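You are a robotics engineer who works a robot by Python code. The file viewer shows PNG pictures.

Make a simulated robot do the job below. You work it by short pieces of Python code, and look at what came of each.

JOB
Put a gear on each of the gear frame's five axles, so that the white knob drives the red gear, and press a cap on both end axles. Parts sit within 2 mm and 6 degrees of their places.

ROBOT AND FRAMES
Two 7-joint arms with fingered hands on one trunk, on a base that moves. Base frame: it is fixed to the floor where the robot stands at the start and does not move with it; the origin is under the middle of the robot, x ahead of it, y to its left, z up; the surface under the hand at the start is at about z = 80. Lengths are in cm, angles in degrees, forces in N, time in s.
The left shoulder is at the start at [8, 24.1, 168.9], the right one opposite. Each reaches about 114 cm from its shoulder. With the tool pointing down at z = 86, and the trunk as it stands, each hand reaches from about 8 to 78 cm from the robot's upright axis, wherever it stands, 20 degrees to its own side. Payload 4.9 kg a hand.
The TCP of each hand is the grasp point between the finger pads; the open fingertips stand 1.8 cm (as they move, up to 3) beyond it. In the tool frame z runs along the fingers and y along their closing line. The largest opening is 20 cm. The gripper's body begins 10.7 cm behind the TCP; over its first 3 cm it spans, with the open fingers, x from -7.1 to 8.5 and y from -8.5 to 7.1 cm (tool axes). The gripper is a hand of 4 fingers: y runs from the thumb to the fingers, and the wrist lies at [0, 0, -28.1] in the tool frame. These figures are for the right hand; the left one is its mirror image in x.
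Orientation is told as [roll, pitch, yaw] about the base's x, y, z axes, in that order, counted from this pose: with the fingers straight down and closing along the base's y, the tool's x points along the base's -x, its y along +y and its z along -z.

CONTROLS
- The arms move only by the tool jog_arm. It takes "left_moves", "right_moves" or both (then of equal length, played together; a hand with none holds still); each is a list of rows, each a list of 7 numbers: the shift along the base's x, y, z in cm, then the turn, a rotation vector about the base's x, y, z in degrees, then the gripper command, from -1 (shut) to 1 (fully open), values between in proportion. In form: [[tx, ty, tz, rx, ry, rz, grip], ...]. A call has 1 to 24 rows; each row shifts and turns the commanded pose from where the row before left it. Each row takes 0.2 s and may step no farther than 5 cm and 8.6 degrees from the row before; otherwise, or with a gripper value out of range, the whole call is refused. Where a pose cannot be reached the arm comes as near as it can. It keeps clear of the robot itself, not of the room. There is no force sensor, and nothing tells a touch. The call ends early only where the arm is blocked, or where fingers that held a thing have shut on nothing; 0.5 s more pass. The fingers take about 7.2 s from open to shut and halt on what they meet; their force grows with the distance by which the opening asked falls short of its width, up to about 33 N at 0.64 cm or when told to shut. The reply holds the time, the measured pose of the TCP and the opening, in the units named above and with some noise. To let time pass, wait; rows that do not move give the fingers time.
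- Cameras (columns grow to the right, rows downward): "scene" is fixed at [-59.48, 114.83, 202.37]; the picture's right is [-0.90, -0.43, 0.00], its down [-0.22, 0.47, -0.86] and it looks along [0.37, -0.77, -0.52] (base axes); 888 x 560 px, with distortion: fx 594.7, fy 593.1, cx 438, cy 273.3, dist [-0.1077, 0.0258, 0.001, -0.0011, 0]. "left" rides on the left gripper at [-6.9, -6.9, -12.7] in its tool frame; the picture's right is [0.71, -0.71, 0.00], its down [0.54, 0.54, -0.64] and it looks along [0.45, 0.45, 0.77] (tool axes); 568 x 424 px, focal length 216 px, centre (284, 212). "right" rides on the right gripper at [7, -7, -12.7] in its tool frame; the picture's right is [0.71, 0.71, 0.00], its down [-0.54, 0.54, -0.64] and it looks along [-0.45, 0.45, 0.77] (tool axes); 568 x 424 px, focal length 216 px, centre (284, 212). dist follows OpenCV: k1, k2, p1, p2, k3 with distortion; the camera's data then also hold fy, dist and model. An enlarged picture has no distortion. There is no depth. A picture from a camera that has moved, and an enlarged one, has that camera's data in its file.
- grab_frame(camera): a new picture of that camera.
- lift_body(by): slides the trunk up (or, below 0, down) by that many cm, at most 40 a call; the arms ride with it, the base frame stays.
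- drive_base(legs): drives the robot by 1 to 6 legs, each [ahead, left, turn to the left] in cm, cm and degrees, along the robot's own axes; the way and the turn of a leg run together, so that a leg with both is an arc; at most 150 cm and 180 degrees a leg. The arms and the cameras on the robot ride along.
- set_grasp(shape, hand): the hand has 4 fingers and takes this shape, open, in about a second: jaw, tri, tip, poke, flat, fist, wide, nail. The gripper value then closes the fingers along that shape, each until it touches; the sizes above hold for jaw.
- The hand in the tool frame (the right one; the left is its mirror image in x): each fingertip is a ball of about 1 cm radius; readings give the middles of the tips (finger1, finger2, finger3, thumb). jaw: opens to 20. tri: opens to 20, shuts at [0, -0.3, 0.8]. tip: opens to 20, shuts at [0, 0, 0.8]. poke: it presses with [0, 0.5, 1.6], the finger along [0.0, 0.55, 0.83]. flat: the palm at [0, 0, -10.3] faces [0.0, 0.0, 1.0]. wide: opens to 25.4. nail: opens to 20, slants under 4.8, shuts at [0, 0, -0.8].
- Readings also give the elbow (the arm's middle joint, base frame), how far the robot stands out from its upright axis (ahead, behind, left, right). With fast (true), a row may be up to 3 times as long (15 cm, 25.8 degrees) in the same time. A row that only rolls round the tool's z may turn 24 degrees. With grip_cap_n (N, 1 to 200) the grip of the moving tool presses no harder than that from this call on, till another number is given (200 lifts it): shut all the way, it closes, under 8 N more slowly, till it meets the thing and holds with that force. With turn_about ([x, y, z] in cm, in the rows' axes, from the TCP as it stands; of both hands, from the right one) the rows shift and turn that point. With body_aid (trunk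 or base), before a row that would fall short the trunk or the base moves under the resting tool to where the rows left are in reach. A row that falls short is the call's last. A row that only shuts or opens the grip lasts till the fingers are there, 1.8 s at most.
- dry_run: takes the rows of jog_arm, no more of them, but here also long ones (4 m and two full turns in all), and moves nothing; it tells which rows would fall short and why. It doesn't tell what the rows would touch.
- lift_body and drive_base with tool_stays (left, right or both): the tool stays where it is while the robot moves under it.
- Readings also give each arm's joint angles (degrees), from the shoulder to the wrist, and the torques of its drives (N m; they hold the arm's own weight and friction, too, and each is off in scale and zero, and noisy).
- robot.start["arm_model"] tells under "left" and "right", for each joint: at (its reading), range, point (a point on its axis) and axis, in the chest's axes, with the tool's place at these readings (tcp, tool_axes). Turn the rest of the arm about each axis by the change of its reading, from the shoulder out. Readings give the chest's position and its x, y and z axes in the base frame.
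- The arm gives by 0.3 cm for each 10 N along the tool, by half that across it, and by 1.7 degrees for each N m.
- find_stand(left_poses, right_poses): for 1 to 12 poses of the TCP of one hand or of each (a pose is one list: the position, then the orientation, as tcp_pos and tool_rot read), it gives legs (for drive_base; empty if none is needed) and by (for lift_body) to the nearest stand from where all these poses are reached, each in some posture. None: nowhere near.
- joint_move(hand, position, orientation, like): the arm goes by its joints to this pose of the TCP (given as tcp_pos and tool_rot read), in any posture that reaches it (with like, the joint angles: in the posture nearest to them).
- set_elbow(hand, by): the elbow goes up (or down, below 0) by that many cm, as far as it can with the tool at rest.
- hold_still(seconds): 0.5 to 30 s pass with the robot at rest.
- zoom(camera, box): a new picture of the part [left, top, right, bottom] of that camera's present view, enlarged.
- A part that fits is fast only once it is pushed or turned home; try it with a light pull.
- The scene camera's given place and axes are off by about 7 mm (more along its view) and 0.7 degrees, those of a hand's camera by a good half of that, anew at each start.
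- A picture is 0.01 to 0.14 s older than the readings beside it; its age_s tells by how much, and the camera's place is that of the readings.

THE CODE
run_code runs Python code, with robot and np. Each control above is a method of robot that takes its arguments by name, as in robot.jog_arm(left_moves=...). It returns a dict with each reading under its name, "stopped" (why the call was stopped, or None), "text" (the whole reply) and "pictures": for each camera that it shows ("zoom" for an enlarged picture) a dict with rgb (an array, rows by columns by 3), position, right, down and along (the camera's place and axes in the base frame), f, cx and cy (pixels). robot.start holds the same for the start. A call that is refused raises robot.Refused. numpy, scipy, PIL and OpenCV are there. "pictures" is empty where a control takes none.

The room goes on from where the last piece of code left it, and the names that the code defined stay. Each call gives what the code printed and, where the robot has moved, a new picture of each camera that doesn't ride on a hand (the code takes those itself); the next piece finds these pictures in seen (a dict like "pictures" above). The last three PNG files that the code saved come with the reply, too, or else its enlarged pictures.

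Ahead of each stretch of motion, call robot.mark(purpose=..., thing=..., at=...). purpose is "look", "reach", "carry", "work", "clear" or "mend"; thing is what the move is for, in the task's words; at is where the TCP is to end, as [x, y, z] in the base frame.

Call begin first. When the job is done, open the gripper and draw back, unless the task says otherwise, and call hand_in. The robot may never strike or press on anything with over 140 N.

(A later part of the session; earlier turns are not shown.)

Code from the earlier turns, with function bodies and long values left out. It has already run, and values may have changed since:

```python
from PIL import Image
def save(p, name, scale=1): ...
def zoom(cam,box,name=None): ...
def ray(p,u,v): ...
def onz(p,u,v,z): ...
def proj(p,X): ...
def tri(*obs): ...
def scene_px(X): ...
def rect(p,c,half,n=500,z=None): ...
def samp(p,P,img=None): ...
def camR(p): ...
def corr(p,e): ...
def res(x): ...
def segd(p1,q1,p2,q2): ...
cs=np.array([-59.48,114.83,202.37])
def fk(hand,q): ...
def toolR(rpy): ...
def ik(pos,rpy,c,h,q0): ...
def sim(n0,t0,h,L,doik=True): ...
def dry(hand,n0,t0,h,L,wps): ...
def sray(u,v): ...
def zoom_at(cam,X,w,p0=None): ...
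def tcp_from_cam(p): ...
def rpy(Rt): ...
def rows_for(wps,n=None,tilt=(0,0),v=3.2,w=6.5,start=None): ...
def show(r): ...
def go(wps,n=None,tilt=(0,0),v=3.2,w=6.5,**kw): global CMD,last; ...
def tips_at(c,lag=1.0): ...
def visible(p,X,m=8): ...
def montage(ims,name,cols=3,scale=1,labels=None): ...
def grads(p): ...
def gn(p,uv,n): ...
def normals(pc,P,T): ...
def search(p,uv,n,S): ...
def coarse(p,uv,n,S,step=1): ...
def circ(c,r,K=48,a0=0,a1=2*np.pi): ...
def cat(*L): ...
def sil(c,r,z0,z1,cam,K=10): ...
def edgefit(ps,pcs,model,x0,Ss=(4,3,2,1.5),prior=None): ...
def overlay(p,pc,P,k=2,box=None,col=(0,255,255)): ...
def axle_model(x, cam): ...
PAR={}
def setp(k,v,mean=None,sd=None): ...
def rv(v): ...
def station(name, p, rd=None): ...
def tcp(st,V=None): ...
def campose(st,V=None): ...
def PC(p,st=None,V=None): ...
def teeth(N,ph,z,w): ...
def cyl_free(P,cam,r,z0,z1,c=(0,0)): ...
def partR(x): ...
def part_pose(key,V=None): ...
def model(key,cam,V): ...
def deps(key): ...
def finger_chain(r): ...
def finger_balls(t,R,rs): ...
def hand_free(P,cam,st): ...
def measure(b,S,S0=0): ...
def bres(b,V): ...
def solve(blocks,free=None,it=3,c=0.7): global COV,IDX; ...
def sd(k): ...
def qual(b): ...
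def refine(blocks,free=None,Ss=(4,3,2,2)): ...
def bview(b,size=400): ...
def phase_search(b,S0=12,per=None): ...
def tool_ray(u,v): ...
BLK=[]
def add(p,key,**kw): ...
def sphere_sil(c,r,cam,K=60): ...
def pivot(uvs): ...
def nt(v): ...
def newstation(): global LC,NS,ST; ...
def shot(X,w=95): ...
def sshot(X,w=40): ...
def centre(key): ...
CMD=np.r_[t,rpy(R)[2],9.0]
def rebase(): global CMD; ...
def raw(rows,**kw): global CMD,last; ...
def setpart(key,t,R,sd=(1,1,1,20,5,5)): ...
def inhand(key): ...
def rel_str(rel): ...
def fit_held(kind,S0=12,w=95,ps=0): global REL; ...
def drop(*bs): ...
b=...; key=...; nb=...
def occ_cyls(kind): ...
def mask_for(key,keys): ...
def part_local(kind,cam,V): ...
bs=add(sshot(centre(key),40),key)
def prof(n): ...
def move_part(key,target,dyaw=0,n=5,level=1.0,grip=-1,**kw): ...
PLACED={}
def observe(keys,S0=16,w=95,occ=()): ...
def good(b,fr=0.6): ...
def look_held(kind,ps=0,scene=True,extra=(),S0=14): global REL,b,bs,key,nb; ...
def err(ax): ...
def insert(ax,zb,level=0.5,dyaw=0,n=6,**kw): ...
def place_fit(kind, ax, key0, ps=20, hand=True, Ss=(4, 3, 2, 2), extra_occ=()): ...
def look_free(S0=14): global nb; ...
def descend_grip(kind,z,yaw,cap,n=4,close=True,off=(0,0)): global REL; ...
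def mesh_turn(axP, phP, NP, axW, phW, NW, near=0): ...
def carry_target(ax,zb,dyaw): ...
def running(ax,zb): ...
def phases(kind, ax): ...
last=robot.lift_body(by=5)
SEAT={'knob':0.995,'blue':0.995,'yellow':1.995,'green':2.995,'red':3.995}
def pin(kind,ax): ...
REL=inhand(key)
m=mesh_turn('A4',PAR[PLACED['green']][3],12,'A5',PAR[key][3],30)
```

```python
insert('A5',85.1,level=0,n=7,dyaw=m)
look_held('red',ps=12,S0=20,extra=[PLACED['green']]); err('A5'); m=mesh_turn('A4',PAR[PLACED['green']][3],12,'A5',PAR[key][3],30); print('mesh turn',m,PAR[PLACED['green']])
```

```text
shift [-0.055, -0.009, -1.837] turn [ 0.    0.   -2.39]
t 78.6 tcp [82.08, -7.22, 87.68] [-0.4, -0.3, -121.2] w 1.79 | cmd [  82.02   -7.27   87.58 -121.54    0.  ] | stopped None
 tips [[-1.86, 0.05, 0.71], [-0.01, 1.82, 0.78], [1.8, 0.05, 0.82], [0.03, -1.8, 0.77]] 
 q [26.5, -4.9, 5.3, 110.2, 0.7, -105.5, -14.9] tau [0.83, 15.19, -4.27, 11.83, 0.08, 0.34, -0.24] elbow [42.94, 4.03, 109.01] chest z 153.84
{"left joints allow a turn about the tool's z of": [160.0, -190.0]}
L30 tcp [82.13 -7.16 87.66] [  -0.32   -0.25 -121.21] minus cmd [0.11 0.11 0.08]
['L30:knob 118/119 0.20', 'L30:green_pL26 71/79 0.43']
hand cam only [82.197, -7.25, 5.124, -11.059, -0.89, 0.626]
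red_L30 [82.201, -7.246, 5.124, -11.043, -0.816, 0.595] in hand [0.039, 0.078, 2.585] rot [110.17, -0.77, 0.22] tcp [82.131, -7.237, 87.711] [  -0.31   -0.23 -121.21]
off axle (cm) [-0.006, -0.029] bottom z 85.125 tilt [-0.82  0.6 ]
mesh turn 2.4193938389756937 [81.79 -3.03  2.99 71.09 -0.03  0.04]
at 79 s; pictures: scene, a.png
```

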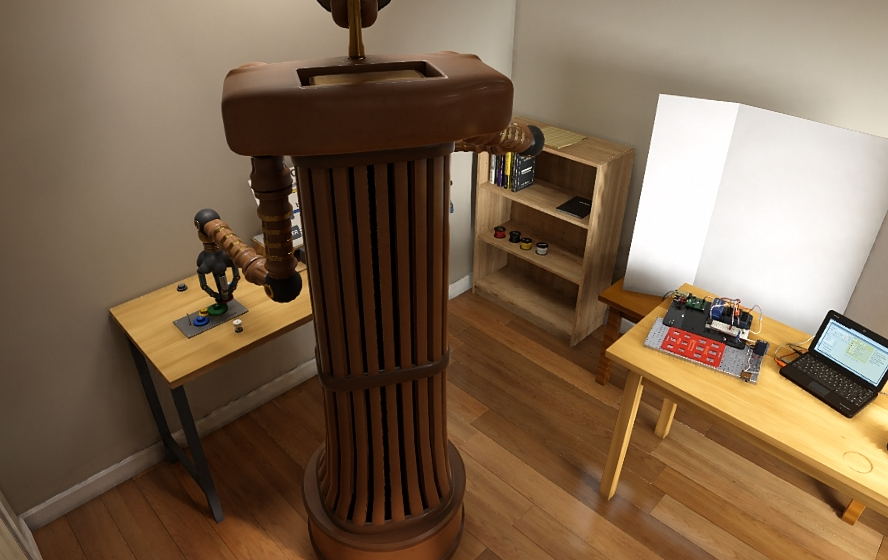

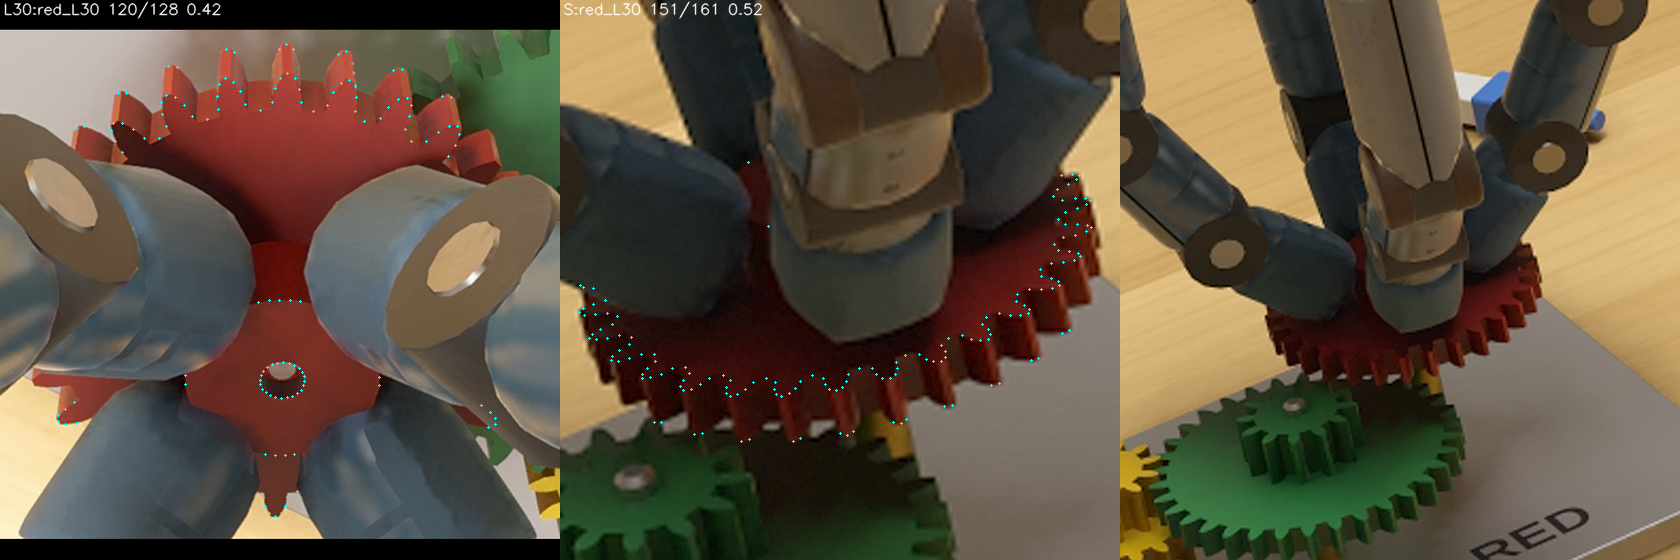

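```python
raw([[0,0.015,-0.08,0.3,-0.2,m,-1],[0,0,-0.22,0,0,0,-1],[0,0,-0.2,0,0,0,-1]])
look_held('red',ps=12,S0=20); err('A5'); m=mesh_turn('A4',PAR[PLACED['green']][3],12,'A5',PAR[key][3],30); print('mesh turn',m)
if running('A5',84.6):
    insert('A5',83.95,level=0,n=4)
    look_held('red',ps=12,S0=20); err('A5')
```

```text
t 79.5 tcp [81.99, -7.33, 87.23] [-0.2, 0.4, -119.0] w 1.79 | cmd [  82.02   -7.25   87.08 -119.12    0.  ] | stopped None
 tips [[-1.86, 0.05, 0.71], [-0.01, 1.82, 0.78], [1.8, 0.05, 0.82], [0.03, -1.8, 0.77]] 
 q [26.4, -5.2, 5.0, 109.8, 0.2, -104.5, -12.4] tau [1.27, 15.42, -3.0, 12.95, 0.09, 0.21, -0.25] elbow [42.5, 4.44, 109.08] chest z 153.84
{"left joints allow a turn about the tool's z of": [160.0, -180.0]}
L31 tcp [82.06 -7.31 87.15] [  -0.18    0.39 -118.96] minus cmd [ 0.04 -0.06  0.07]
['L31:knob 123/123 0.24']
hand cam only [82.197, -7.25, 4.628, -9.217, -0.495, 0.02]
red_L31 [82.201, -7.247, 4.62, -9.215, -0.493, -0.01] in hand [0.037, 0.092, 2.592] rot [109.75, -0.83, 0.4] tcp [82.1, -7.254, 87.212] [  -0.16    0.4  -118.96]
off axle (cm) [-0.006, -0.03] bottom z 84.62 tilt [-0.49 -0.01]
mesh turn 0.5934317708122308
shift [0.006, 0.03, -0.67] turn [0. 0. 0.]
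t 80.7 tcp [82.06, -7.22, 86.61] [-0.1, 0.4, -119.1] w 1.77 | cmd [  82.03   -7.22   86.41 -119.12    0.  ] | stopped None
 tips [[-1.81, 0.15, 0.73], [-0.01, 1.82, 0.78], [1.8, 0.05, 0.82], [0.03, -1.8, 0.77]] 
 q [26.4, -5.3, 5.1, 109.1, 0.2, -103.6, -12.4] tau [1.23, 14.9, -3.46, 12.19, -0.09, 0.4, -0.21] elbow [42.49, 4.82, 109.15] chest z 153.84
{"left joints allow a turn about the tool's z of": [160.0, -180.0]}
L32 tcp [82.08 -7.16 86.55] [  -0.07    0.39 -119.  ] minus cmd [0.06 0.07 0.14]
['L32:knob 126/126 0.23']
hand cam only [82.194, -7.25, 4.004, -7.824, -0.513, 0.554]
red_L32 [82.197, -7.248, 4.003, -7.824, -0.468, 0.528] in hand [0.023, 0.088, 2.576] rot [111.16, -1.04, -0.17] tcp [82.104, -7.242, 86.58] [  -0.07    0.38 -118.98]
off axle (cm) [-0.009, -0.031] bottom z 84.004 tilt [-0.47  0.53]
at 81 s; pictures: scene, a.png
```

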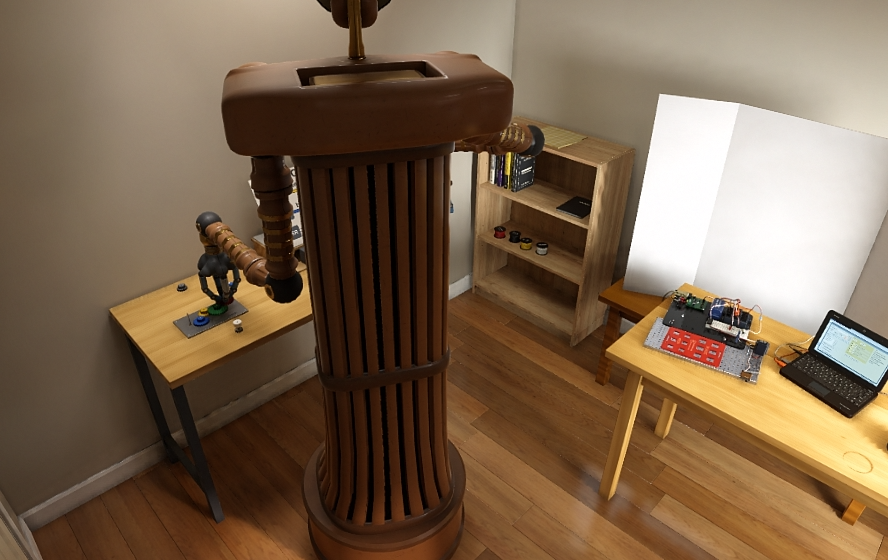

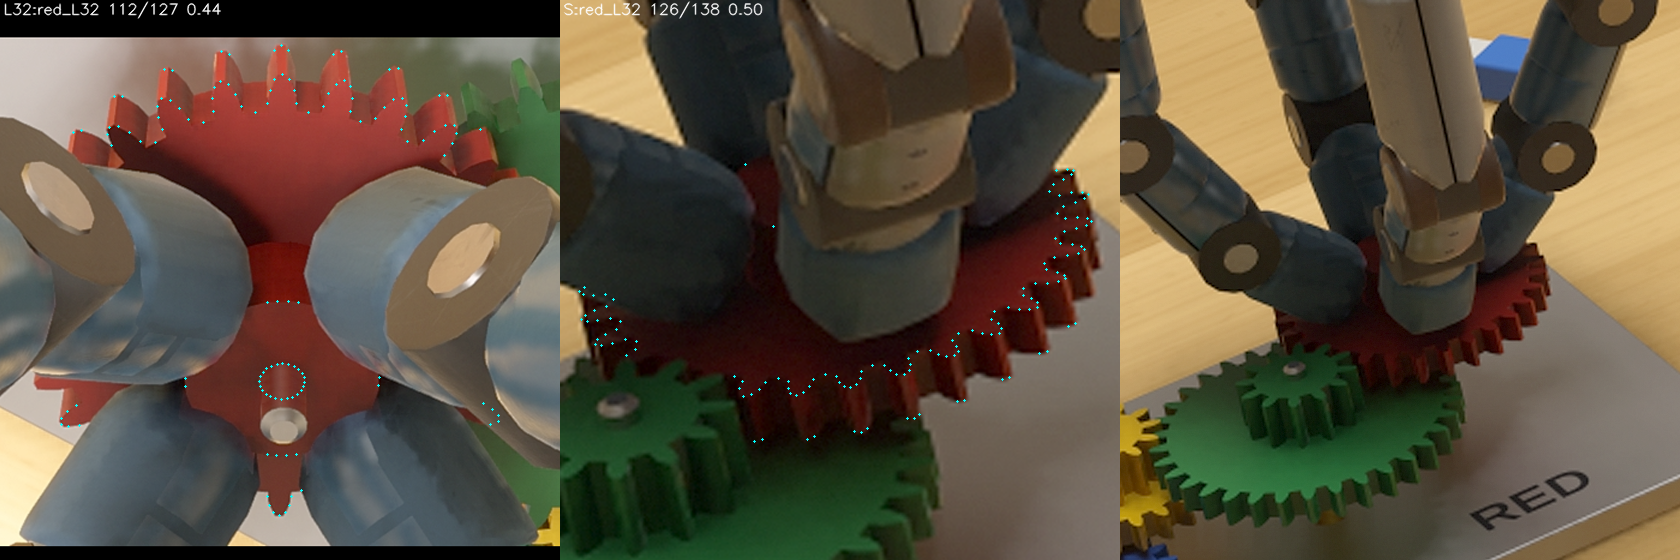

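```python
KR=key; g=PAR['knob']; PG=g[3]+PAR['K'][5]-120; print(g,PAR['K'],PG)
tl=rebase(); c=CMD.copy()
robot.mark(purpose='clear',thing='red gear',at=[c[0],c[1],89.3])
raw([[0,0,0,0,0,0,-0.64],[0,0,0.15,0,0,0,-0.64]]); c=CMD.copy()
robot.mark(purpose='reach',thing='white knob',at=[g[0],g[1],83.9])
wp=[[c[0],c[1],88.9,c[3],3.6],[c[0]-3,c[1]+1.7,89.6,c[3],3.6],[g[0]+2,g[1]-1.2,88.3,PG,3.6],[g[0],g[1],86.4,PG,3.6]]
go(wp,n=11,tilt=tl)
PLACED['red']=KR; look_free(20); print(PAR['knob'])
bb=place_fit('red','A5',KR,ps=12); pin('red','A5')
for kind,ax in (('green','A4'),('yellow','A3'),('blue','A2')):
    k=kind+'_q'+ST; setp(k,PAR[PLACED[kind]]); PLACED[kind]=k; pin(kind,ax); phases(kind,ax); bb+=place_fit(kind,ax,k,ps=0); pin(kind,ax)
montage([bview(x,400) for x in nb+bb],'a.png',4); save(sshot([*PAR['A3'],83],45),'b.png',1.3)
```

```text
[70.03  0.03 -0.   13.83  0.    0.  ] [  3.8    2.39   0.9    1.36   0.6  -14.99] -121.16817697166394
t 82.4 tcp [82.18, -7.18, 86.74] [0.0, 0.3, -119.0] w 3.55 | cmd [  82.1    -7.24   86.73 -118.98    3.6 ] | stopped None
 tips [[-2.13, 0.05, 0.49], [0.0, 2.04, 0.57], [2.22, -0.04, 0.5], [0.03, -2.39, 0.59]] 
 q [26.5, -5.4, 5.2, 109.2, 0.3, -103.7, -12.6] tau [1.6, 16.35, -1.76, 11.62, -0.26, 0.23, -0.17] elbow [42.49, 4.82, 109.15] chest z 153.84
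{"left joints allow a turn about the tool's z of": [160.0, -180.0]}
t 89.5 tcp [70.12, 0.14, 86.32] [0.1, 0.1, -120.9] w 3.61 | cmd [  70.03    0.03   86.4  -121.17    3.6 ] | stopped None
 tips [[-2.89, 0.05, 0.74], [0.08, 2.71, 0.77], [2.76, 0.03, 0.74], [0.0, -2.8, 0.79]] 
 q [-41.8, -44.2, 42.2, 123.3, 27.9, -87.7, 24.7] tau [2.02, -6.2, 4.4, 11.51, -0.18, 0.3, -0.21] elbow [45.25, 32.94, 119.4] chest z 153.93
{"left joints allow a turn about the tool's z of": [220.0, -170.0]}
L33 tcp [70.05  0.17 86.25] [   0.07    0.01 -120.87] minus cmd [ 0.02  0.14 -0.15]
['L33:A1 38/39 0.27', 'L33:knob 110/112 0.28', 'L33:cap1 34/46 0.18']
tcp [70.073, 0.135, 86.314] [   0.07    0.04 -120.92]
[70.03  0.03 -0.   13.82  0.    0.  ]
red_pL33 z 83.98 phase -8.0 tilt [ 0.32 -0.15] ['S:red_pL33 51/77 0.43']
green {'wheel': np.float64(71.09258340253432), 'pinion': np.float64(71.11659440444429)} ['S:green_twheel 46/77 0.36', 'S:green_tpinion 33/40 0.46'] best [ 71.09 102.86  39.33] [0.02 1.74 1.79]
green_pL33 z 83.01 phase 71.3 tilt [ 0.13 -0.25] ['L33:green_pL33 97/97 0.34', 'S:green_pL33 76/116 0.41']
yellow {'wheel': np.float64(-97.5958629227859), 'pinion': np.float64(-86.41404474096771)} ['S:yellow_twheel 5/65 0.42', 'S:yellow_tpinion 13/96 0.47'] best [-146.69 -113.96 -179.41] [0.27 2.45 3.  ]
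yellow_pL33 z 82.0 phase -144.2 tilt [ 0.23 -0.32] ['L33:yellow_pL33 71/112 0.52', 'S:yellow_pL33 5/166 0.81']
blue {'wheel': np.float64(115.46334065281721), 'pinion': np.float64(115.47833280330553)} ['S:blue_twheel 95/167 0.38', 'S:blue_tpinion 7/96 0.44'] best [115.46  87.77 143.16] [0.01 2.29 2.32]
blue_pL33 z 81.0 phase 115.6 tilt [ 0.1  -0.06] ['L33:blue_pL33 225/227 0.30', 'S:blue_pL33 115/264 0.44']
at 89 s; pictures: scene, a.png, b.png
```

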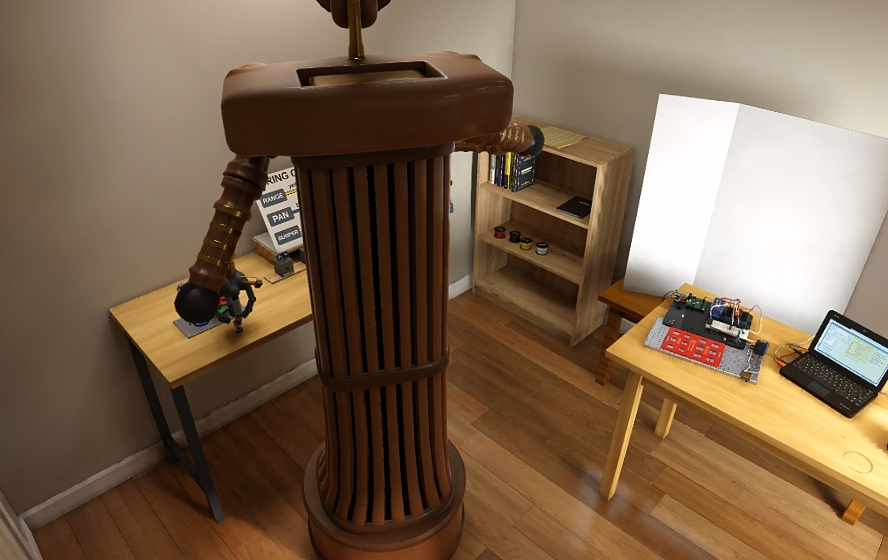

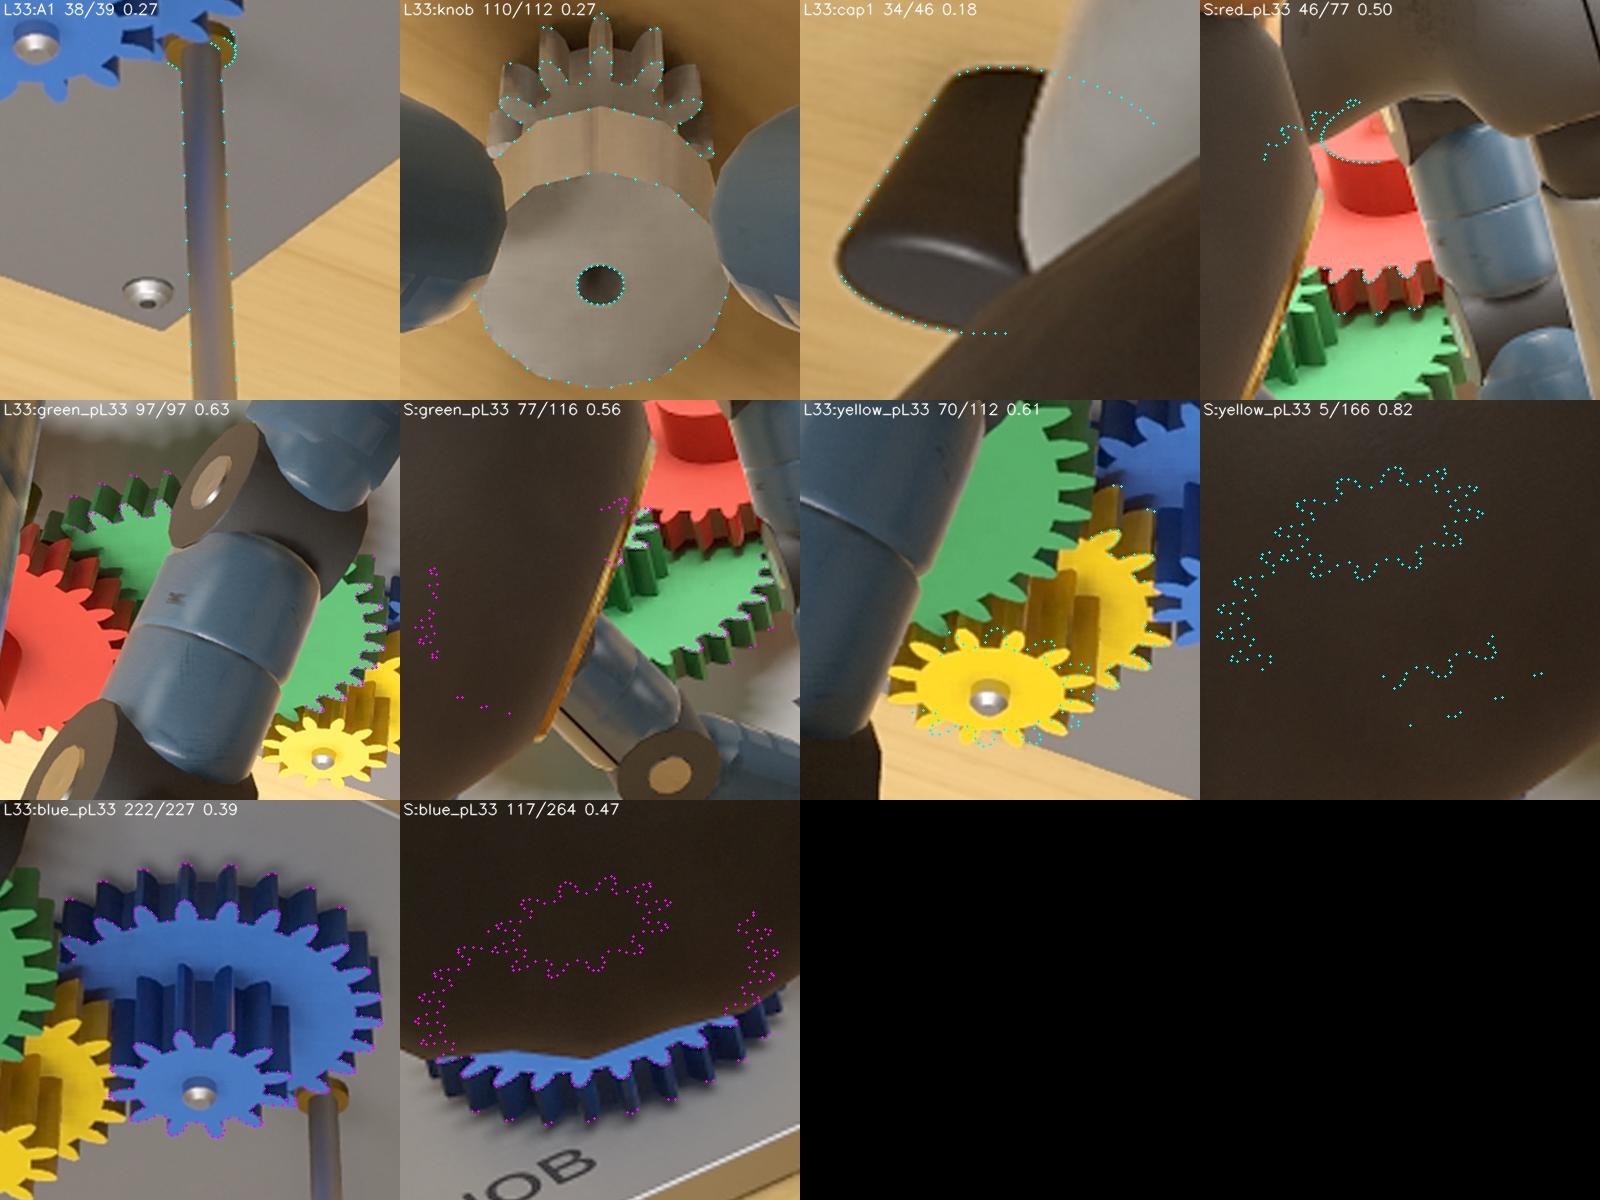

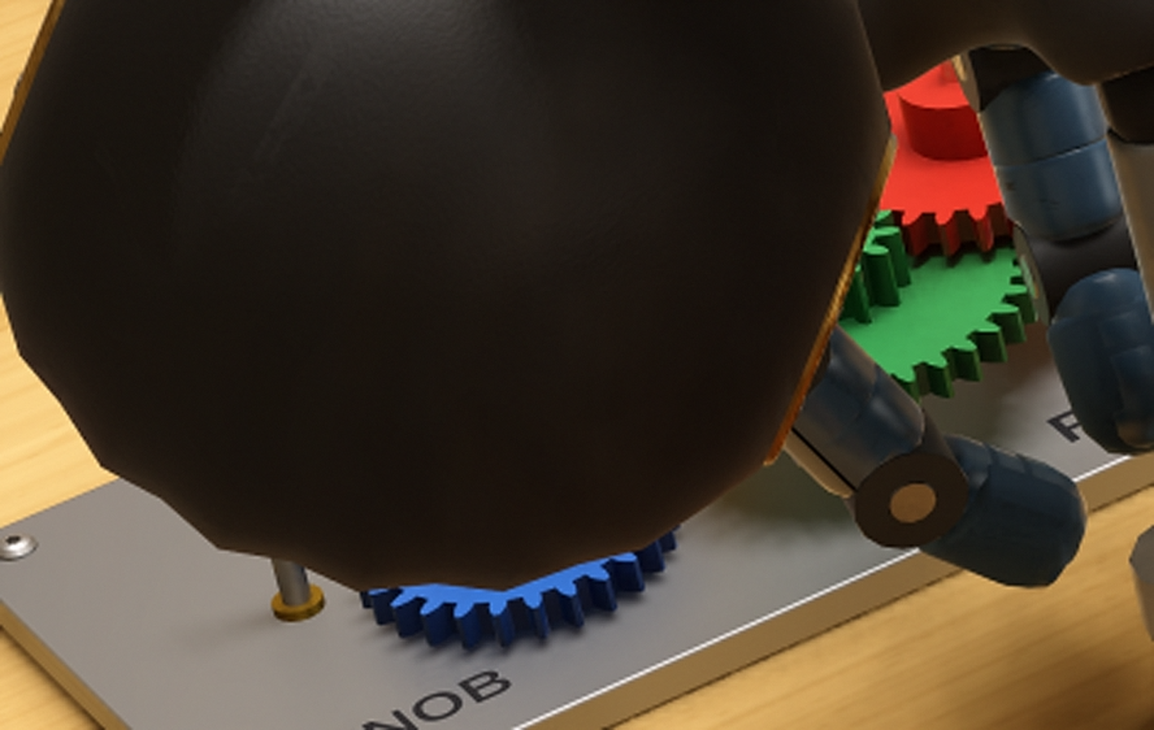

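```python
PAR[PLACED['yellow']][3]=-95.3; pin('yellow','A3')
robot.mark(purpose='reach',thing='white knob',at=[*PAR['knob'][:2],83.9])
descend_grip('knob',83.85,PG,8)
look_held('knob',ps=30,scene=False,extra=list(PLACED.values()))
print('mesh turn',mesh_turn('A2',PAR[PLACED['blue']][3],26,'A1',PAR[key][3],12,15))
```

```text
t 91.6 tcp [70.09, 0.07, 83.78] [-0.4, -0.3, -121.2] w 2.47 | cmd [  70.03    0.03   83.85 -121.17    0.  ] | stopped None
 tips [[-2.26, -0.06, 0.75], [0.01, 2.06, 0.77], [2.05, -0.03, 0.81], [-0.01, -2.16, 0.82]] 
 q [-42.5, -43.6, 41.3, 119.9, 27.5, -85.0, 24.1] tau [1.51, -5.84, 4.23, 11.47, -0.23, 0.21, -0.25] elbow [45.53, 32.94, 119.36] chest z 153.88
{"left joints allow a turn about the tool's z of": [230.0, -170.0]}
L34 tcp [70.07  0.07 83.75] [  -0.38   -0.28 -121.21] minus cmd [ 0.04  0.04 -0.1 ]
['L34:blue_pL33 239/248 0.42', 'L34:green_pL33 81/81 0.49']
hand cam only [70.012, 0.024, 0.116, 13.97, -0.209, 0.045]
knob_L34 [70.055, 0.04, 0.084, 13.929, -0.221, 0.036] in hand [-0.022, 0.013, 3.73] rot [135.13, 0.07, 0.45] tcp [70.084, 0.068, 83.816] [  -0.37   -0.27 -121.2 ]
mesh turn 15.019192826102596
at 92 s; pictures: scene, a.png
```

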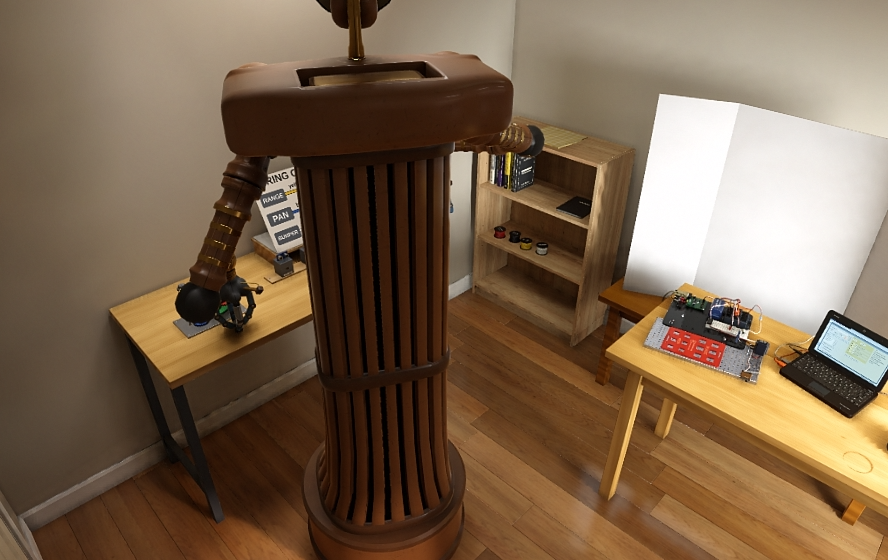

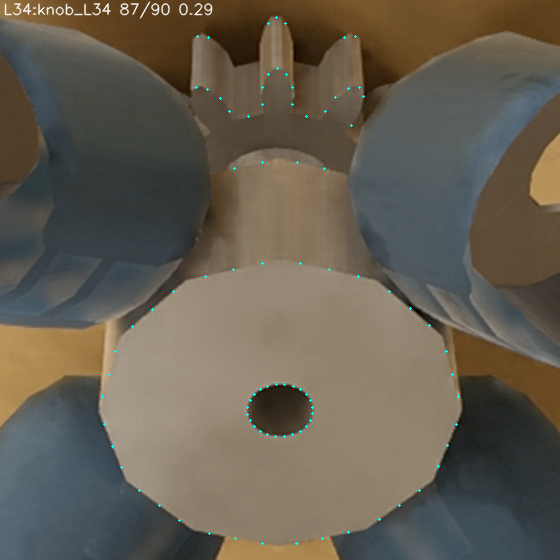

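```python
dy=mesh_turn('A2',PAR[PLACED['blue']][3],26,'A1',PAR[key][3],12,15)
tl=rebase(); c=CMD.copy(); T=carry_target('A1',86.35,dy)
robot.mark(purpose='carry',thing='white knob',at=[*PAR['A1'],84.75])
wp=[[c[0]+1.2,c[1]+.4,87,c[3]+1,0],[78,2.9,90.1,c[3]+dy*.55,0],[T[0]-1.8,T[1]-.6,90.5,c[3]+dy,0],[*T,c[3]+dy,0]]
go(wp,n=12,tilt=tl)
def scene_free(X):
    el=np.array(last['left_elbow']); ch=np.array(last['chest position']); ax=np.array(last['chest axes']); sh=ch+7.3*ax[0]+24.4*ax[1]; wr=np.array(last['left_tcp_pos'])+[0,0,28]
    return min(segd(sh,el,cs,X)-5.5,segd(el,wr,cs,X)-4.5)
SF=scene_free(np.r_[PAR['A1'],88]); print('scene margin',SF)
look_held('knob',ps=30,S0=18,scene=SF>1,extra=list(PLACED.values())); err('A1'); print('mesh turn',mesh_turn('A2',PAR[PLACED['blue']][3],26,'A1',PAR[key][3],12)); save(LC,'l.png',1.5); print(sd(key))
```

```text
t 95.4 tcp [86.66, 5.8, 90.22] [0.1, 0.2, -106.1] w 2.47 | cmd [  86.79    5.91   90.08 -106.18    0.  ] | stopped None
 tips [[-2.26, -0.06, 0.75], [0.01, 2.06, 0.77], [2.05, -0.03, 0.81], [-0.08, -2.05, 0.69]] 
 q [-54.7, -38.1, 73.0, 109.4, 36.2, -95.1, 21.5] tau [2.06, -9.3, 6.46, 10.61, -0.32, 0.15, -0.3] elbow [52.29, 29.4, 117.68] chest z 153.81
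{"left joints allow a turn about the tool's z of": [210.0, -190.0]}
scene margin -2.0438837281540776
L35 tcp [86.66  5.85 90.21] [   0.1     0.17 -106.1 ] minus cmd [-0.13 -0.06  0.13]
['L35:A1 66/68 0.36', 'L35:gray 230/231 0.28', 'L35:blue_pL33 278/286 0.45', 'L35:yellow_pL33 209/228 0.57', 'L35:green_pL33 187/193 0.41', 'L35:red_pL33 144/154 0.47']
hand cam only [86.668, 5.843, 6.352, 29.457, 0.211, 0.126]
knob_L35 [86.661, 5.839, 6.373, 29.467, 0.261, 0.135] in hand [-0.023, -0.017, 3.74] rot [135.59, 0.05, -0.31] tcp [86.674, 5.847, 90.114] [   0.1     0.16 -106.12]
off axle (cm) [-0.105, -0.041] bottom z 86.374 tilt [0.26 0.14]
mesh turn -0.43771253764900564
[0.02 0.02 0.02 0.55 0.21 0.16]
at 95 s; pictures: scene, a.png, l.png
```

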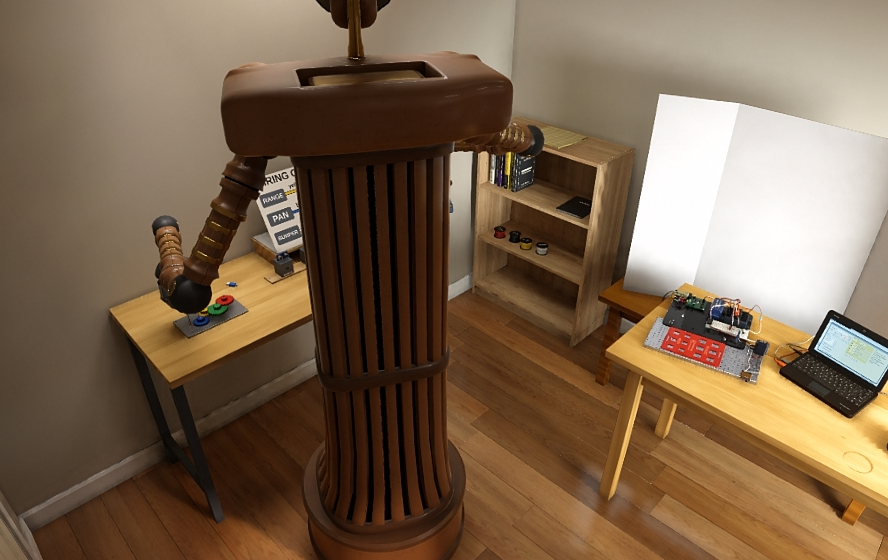

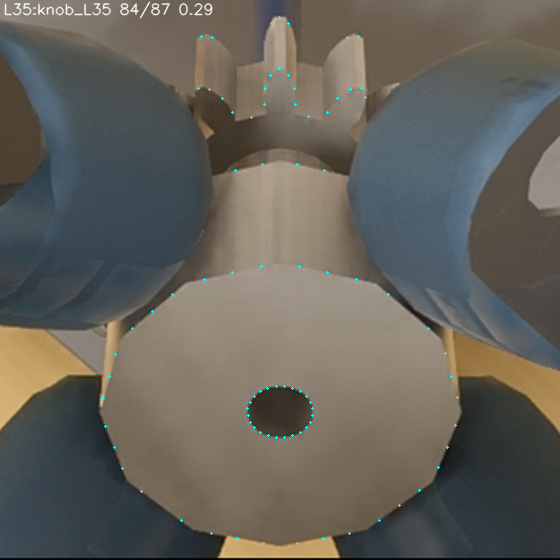

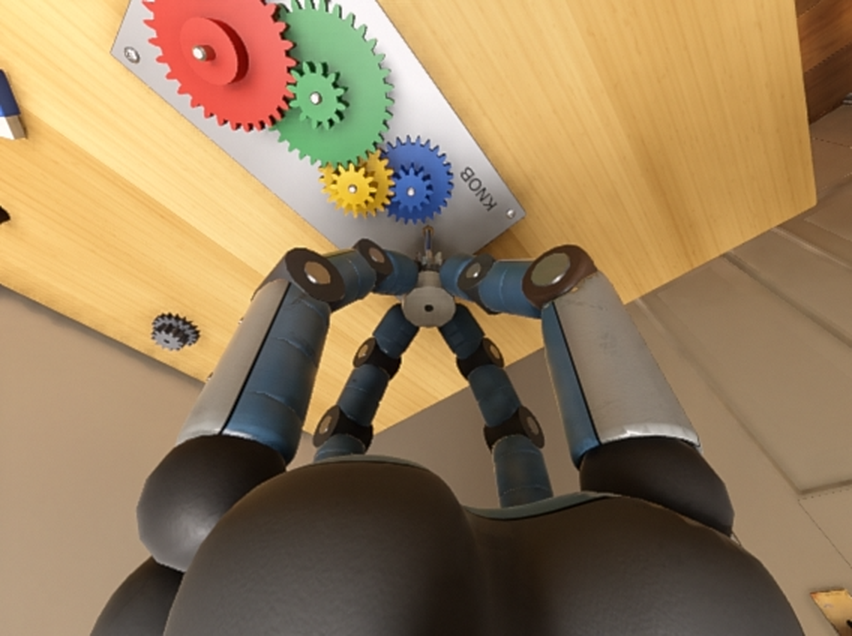

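```python
move_part(key,[*PAR['A1'],85.8],dyaw=-0.4,level=0.7,n=3)
look_held('knob',ps=10,scene=False,extra=list(PLACED.values())); err('A1')
if np.linalg.norm(PAR[key][:2]-PAR['A1'])<0.075 and good(b,0.8) and np.linalg.norm(PAR[key][4:])<1:
    insert('A1',84.8,level=0.5,n=6)
    look_held('knob',ps=10,S0=24,scene=False,extra=list(PLACED.values())); err('A1')
print('mesh turn',mesh_turn('A2',PAR[PLACED['blue']][3],26,'A1',PAR[key][3],12)); save(sshot([*PAR['A1'],84],40),'b.png')
```

```text
shift [0.099, 0.052, -0.574] turn [-0.18 -0.09 -0.4 ]
t 96.3 tcp [86.78, 5.85, 89.61] [0.4, -0.2, -106.6] w 2.47 | cmd [  86.89    5.97   89.51 -106.58    0.  ] | stopped None
 tips [[-2.26, -0.06, 0.75], [0.01, 2.06, 0.77], [2.05, -0.03, 0.81], [-0.08, -2.05, 0.69]] 
 q [-54.4, -38.0, 72.6, 108.7, 36.2, -94.0, 20.6] tau [1.13, -8.52, 7.66, 10.11, -0.13, 0.37, -0.2] elbow [52.25, 28.99, 117.79] chest z 153.81
{"left joints allow a turn about the tool's z of": [210.0, -190.0]}
L36 tcp [86.77  5.9  89.6 ] [   0.39   -0.23 -106.6 ] minus cmd [-0.12 -0.07  0.09]
['L36:A1 63/66 0.37', 'L36:gray 229/230 0.26', 'L36:blue_pL33 279/287 0.28', 'L36:yellow_pL33 215/229 0.43', 'L36:green_pL33 175/180 0.36', 'L36:red_pL33 138/149 0.37']
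hand cam only [86.677, 5.805, 5.805, 28.906, -0.185, -0.044]
knob_L36 [86.679, 5.806, 5.803, 28.899, -0.194, -0.04] in hand [-0.028, -0.017, 3.741] rot [135.5, 0.03, -0.27] tcp [86.684, 5.847, 89.546] [   0.36   -0.21 -106.61]
off axle (cm) [-0.087, -0.072] bottom z 85.805 tilt [-0.19 -0.04]
mesh turn 0.1461763613848035
at 96 s; pictures: scene, a.png, b.png
```

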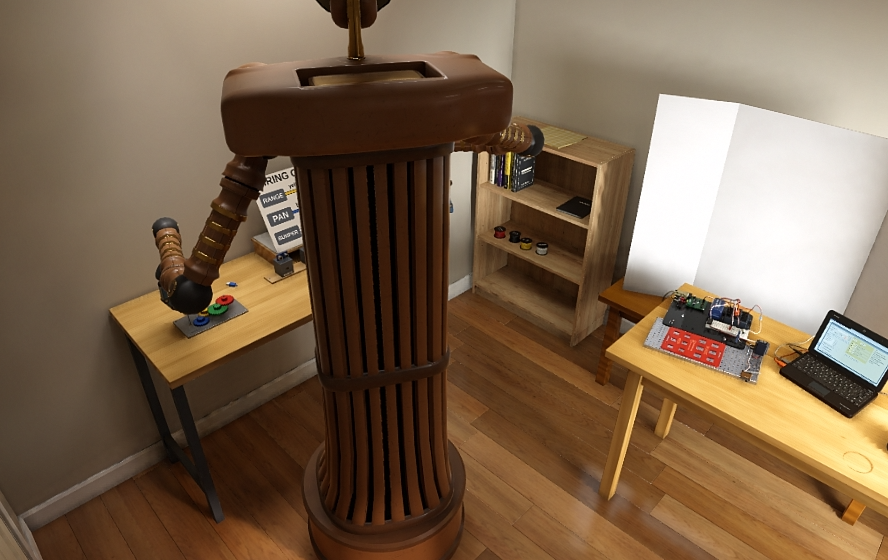

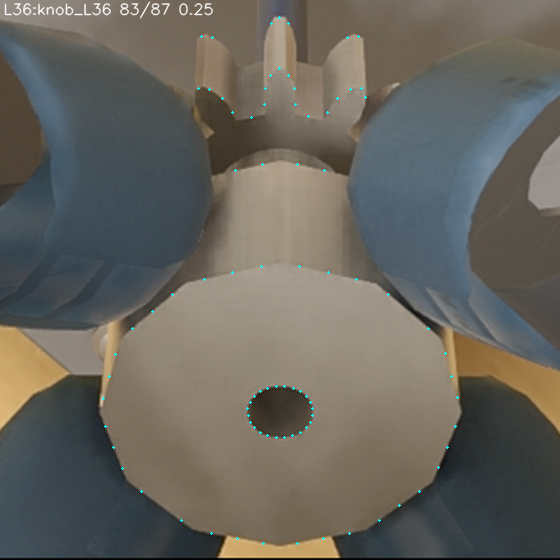

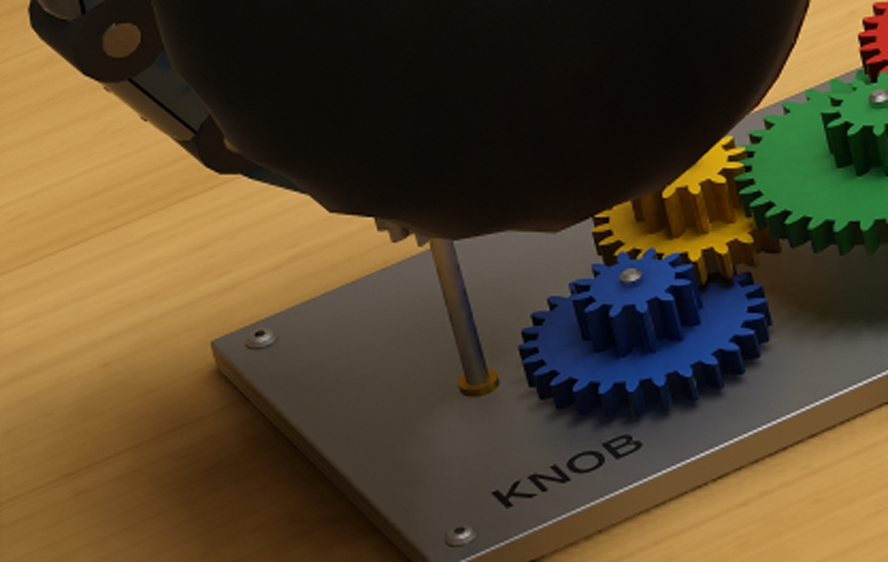

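```python
def scene_check(zmax):
    bs_=dict(p=sshot(centre(key),40),key=key,mask=lambda P,cam:P[:,2]<zmax); measure(bs_,3); Image.fromarray(bview(bs_,700)).save('b.png'); return bs_
move_part(key,[*PAR['A1'],85.7],level=0,n=2)
look_held('knob',ps=10,scene=False,extra=list(PLACED.values())); err('A1'); scene_check(86)
if np.linalg.norm(PAR[key][:2]-PAR['A1'])<0.06 and good(b,0.8) and np.linalg.norm(PAR[key][4:])<1:
    insert('A1',84.7,level=0,n=6)
    look_held('knob',ps=10,S0=24,scene=False,extra=list(PLACED.values())); err('A1'); scene_check(85)
print('mesh turn',mesh_turn('A2',PAR[PLACED['blue']][3],26,'A1',PAR[key][3],12))
```

```text
shift [0.087, 0.072, -0.105] turn [0. 0. 0.]
t 97.0 tcp [86.78, 5.87, 89.45] [0.4, -0.3, -106.6] w 2.47 | cmd [  86.98    6.04   89.4  -106.58    0.  ] | stopped None
 tips [[-2.26, -0.06, 0.75], [0.01, 2.06, 0.77], [2.05, -0.03, 0.81], [-0.08, -2.05, 0.69]] 
 q [-54.4, -38.0, 72.7, 108.5, 36.2, -93.9, 20.5] tau [1.34, -9.71, 7.42, 9.78, -0.13, 0.23, -0.25] elbow [52.25, 28.99, 117.79] chest z 153.81
{"left joints allow a turn about the tool's z of": [210.0, -190.0]}
L37 tcp [86.81  5.94 89.5 ] [   0.38   -0.24 -106.64] minus cmd [-0.16 -0.09  0.1 ]
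['L37:A1 61/66 0.32', 'L37:gray 229/230 0.27', 'L37:blue_pL33 276/286 0.26', 'L37:yellow_pL33 218/231 0.41', 'L37:green_pL33 169/174 0.34', 'L37:red_pL33 130/143 0.34']
hand cam only [86.786, 5.849, 5.719, 28.855, -0.197, -0.072]
knob_L37 [86.786, 5.849, 5.719, 28.846, -0.201, -0.069] in hand [-0.03, -0.016, 3.741] rot [135.47, 0.06, -0.26] tcp [86.791, 5.895, 89.46] [   0.38   -0.23 -106.62]
off axle (cm) [0.02, -0.028] bottom z 85.719 tilt [-0.2  -0.07]
shift [-0.02, 0.028, -1.019] turn [0. 0. 0.]
t 98.5 tcp [86.71, 5.94, 88.41] [0.4, -0.3, -106.6] w 2.47 | cmd [  86.96    6.07   88.38 -106.58    0.  ] | stopped None
 tips [[-2.26, -0.06, 0.75], [0.01, 2.06, 0.77], [2.05, -0.03, 0.81], [-0.08, -2.05, 0.69]] 
 q [-54.2, -37.6, 72.1, 107.4, 35.7, -92.7, 20.1] tau [1.74, -9.47, 6.16, 10.62, -0.31, 0.35, -0.14] elbow [52.05, 29.07, 117.87] chest z 153.81
{"left joints allow a turn about the tool's z of": [210.0, -190.0]}
L38 tcp [86.73  5.94 88.39] [   0.36   -0.28 -106.56] minus cmd [-0.22 -0.12  0.01]
['L38:A1 58/60 0.34', 'L38:gray 230/230 0.26', 'L38:blue_pL33 271/279 0.26', 'L38:yellow_pL33 212/224 0.42', 'L38:green_pL33 159/166 0.32', 'L38:red_pL33 118/127 0.40']
hand cam only [86.767, 5.872, 4.702, 28.764, -0.201, 0.061]
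knob_L38 [86.767, 5.872, 4.701, 28.771, -0.205, 0.056] in hand [-0.029, -0.019, 3.744] rot [135.39, 0.04, -0.36] tcp [86.775, 5.918, 88.445] [   0.37   -0.26 -106.62]
off axle (cm) [0.001, -0.004] bottom z 84.702 tilt [-0.21  0.06]
mesh turn 0.2778551861112888
at 99 s; pictures: scene, a.png, b.png
```

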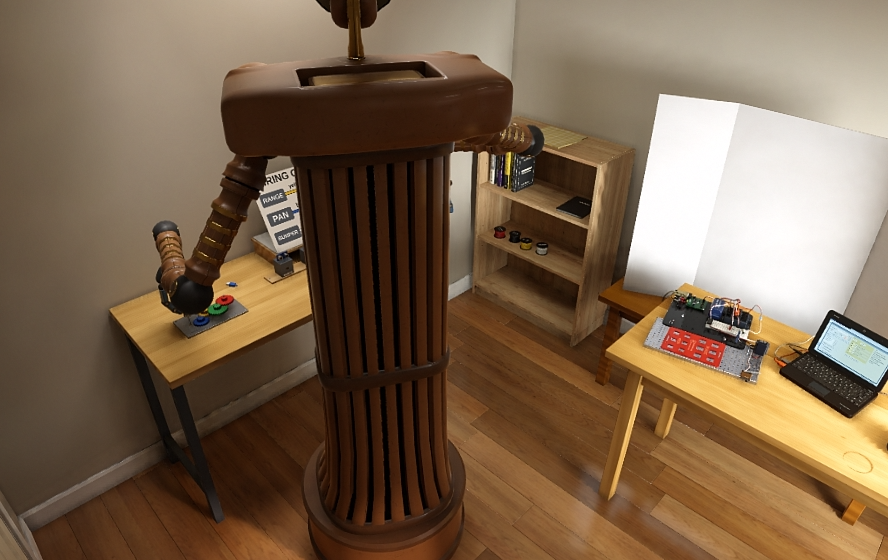

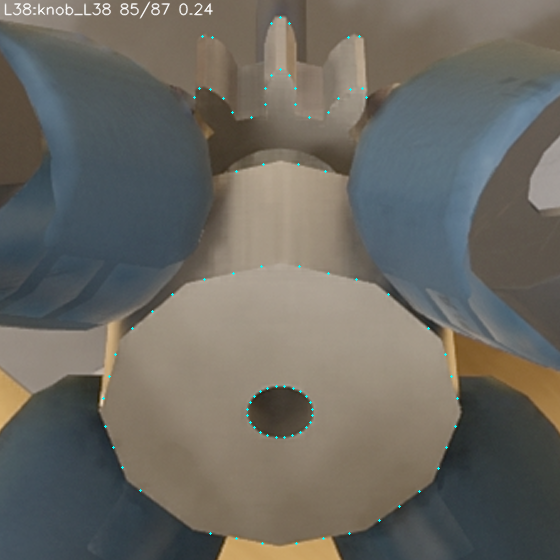

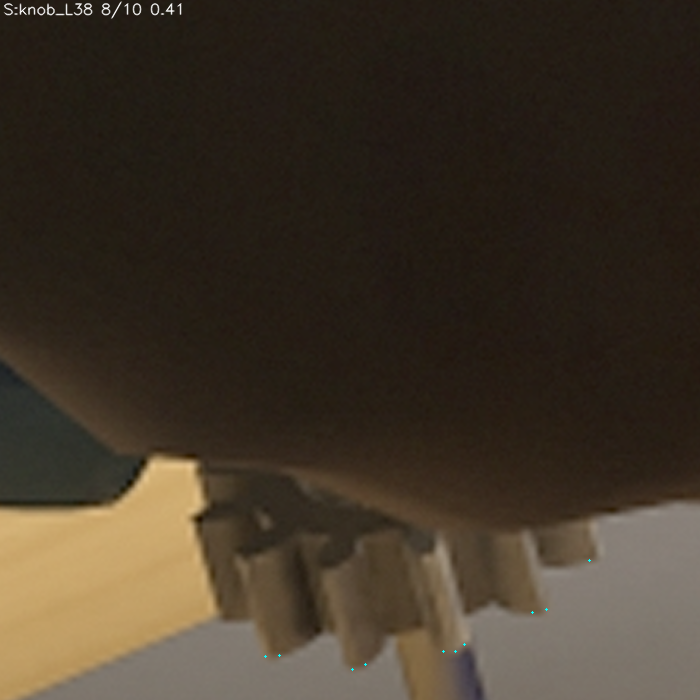

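```python
raw([[0,0,-2.75*s,0,0,0,-1] for s in prof(6)])
look_held('knob',ps=10,S0=24,scene=True,extra=list(PLACED.values())); err('A1'); m=mesh_turn('A2',PAR[PLACED['blue']][3],26,'A1',PAR[key][3],12); print('mesh turn',m)
if running('A1',81.95) and abs(m)<2:
    insert('A1',80.96,level=0,n=5,dyaw=m)
    look_held('knob',ps=10,S0=24,scene=True,extra=[PLACED['green'],PLACED['red']]); err('A1')
```

```text
t 100.1 tcp [86.67, 6.07, 85.76] [0.4, -0.3, -106.6] w 2.5 | cmd [  86.96    6.07   85.63 -106.58    0.  ] | stopped None
 tips [[-2.26, -0.06, 0.75], [0.01, 2.06, 0.77], [2.05, -0.03, 0.81], [-0.08, -2.05, 0.69]] 
 q [-53.9, -36.7, 70.6, 104.1, 34.4, -89.6, 19.0] tau [2.33, -9.16, 5.95, 8.9, -0.33, -0.25, -0.29] elbow [51.34, 28.5, 117.14] chest z 153.81
{"left joints allow a turn about the tool's z of": [210.0, -180.0]}
L39 tcp [86.78  6.02 85.72] [   0.42   -0.3  -106.62] minus cmd [-0.18 -0.05  0.09]
['L39:gray 231/231 0.26', 'L39:blue_pL33 249/261 0.29', 'L39:yellow_pL33 177/196 0.37', 'L39:green_pL33 121/127 0.30', 'L39:red_pL33 86/101 0.44']
hand cam only [86.763, 5.877, 1.948, 27.479, -0.128, -0.228]
knob_L39 [86.764, 5.879, 1.944, 27.509, -0.129, -0.204] in hand [-0.062, -0.01, 3.722] rot [134.13, 0.18, -0.17] tcp [86.77, 5.958, 85.665] [   0.4    -0.25 -106.62]
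off axle (cm) [-0.001, 0.002] bottom z 81.944 tilt [-0.13 -0.2 ]
mesh turn 1.5541743937187462
shift [-0.001, -0.002, -0.984] turn [0.   0.   1.55]
t 101.5 tcp [86.89, 5.98, 84.75] [0.2, -0.2, -105.3] w 2.51 | cmd [  86.96    6.06   84.65 -105.03    0.  ] | stopped None
 tips [[-2.26, -0.06, 0.75], [-0.03, 2.02, 0.69], [2.05, -0.03, 0.81], [-0.08, -2.05, 0.69]] 
 q [-54.2, -36.4, 70.3, 102.7, 34.1, -88.5, 20.1] tau [2.16, -9.32, 5.56, 9.43, -0.51, 0.24, -0.29] elbow [51.79, 28.12, 117.1] chest z 154.07
{"left joints allow a turn about the tool's z of": [220.0, -180.0]}
L40 tcp [86.83  5.99 84.77] [   0.2    -0.22 -105.28] minus cmd [-0.13 -0.07  0.12]
['L40:gray 231/231 0.26', 'L40:green_pL33 121/126 0.34', 'L40:red_pL33 73/86 0.46']
hand cam only [86.784, 5.888, 0.996, 29.564, -0.092, -0.316]
knob_L40 [86.783, 5.887, 0.999, 29.546, -0.099, -0.312] in hand [-0.063, -0.005, 3.715] rot [134.81, 0.18, 0.09] tcp [86.792, 5.963, 84.713] [   0.24   -0.2  -105.27]
off axle (cm) [0.017, 0.011] bottom z 80.999 tilt [-0.1  -0.31]
at 102 s; pictures: scene, a.png
```

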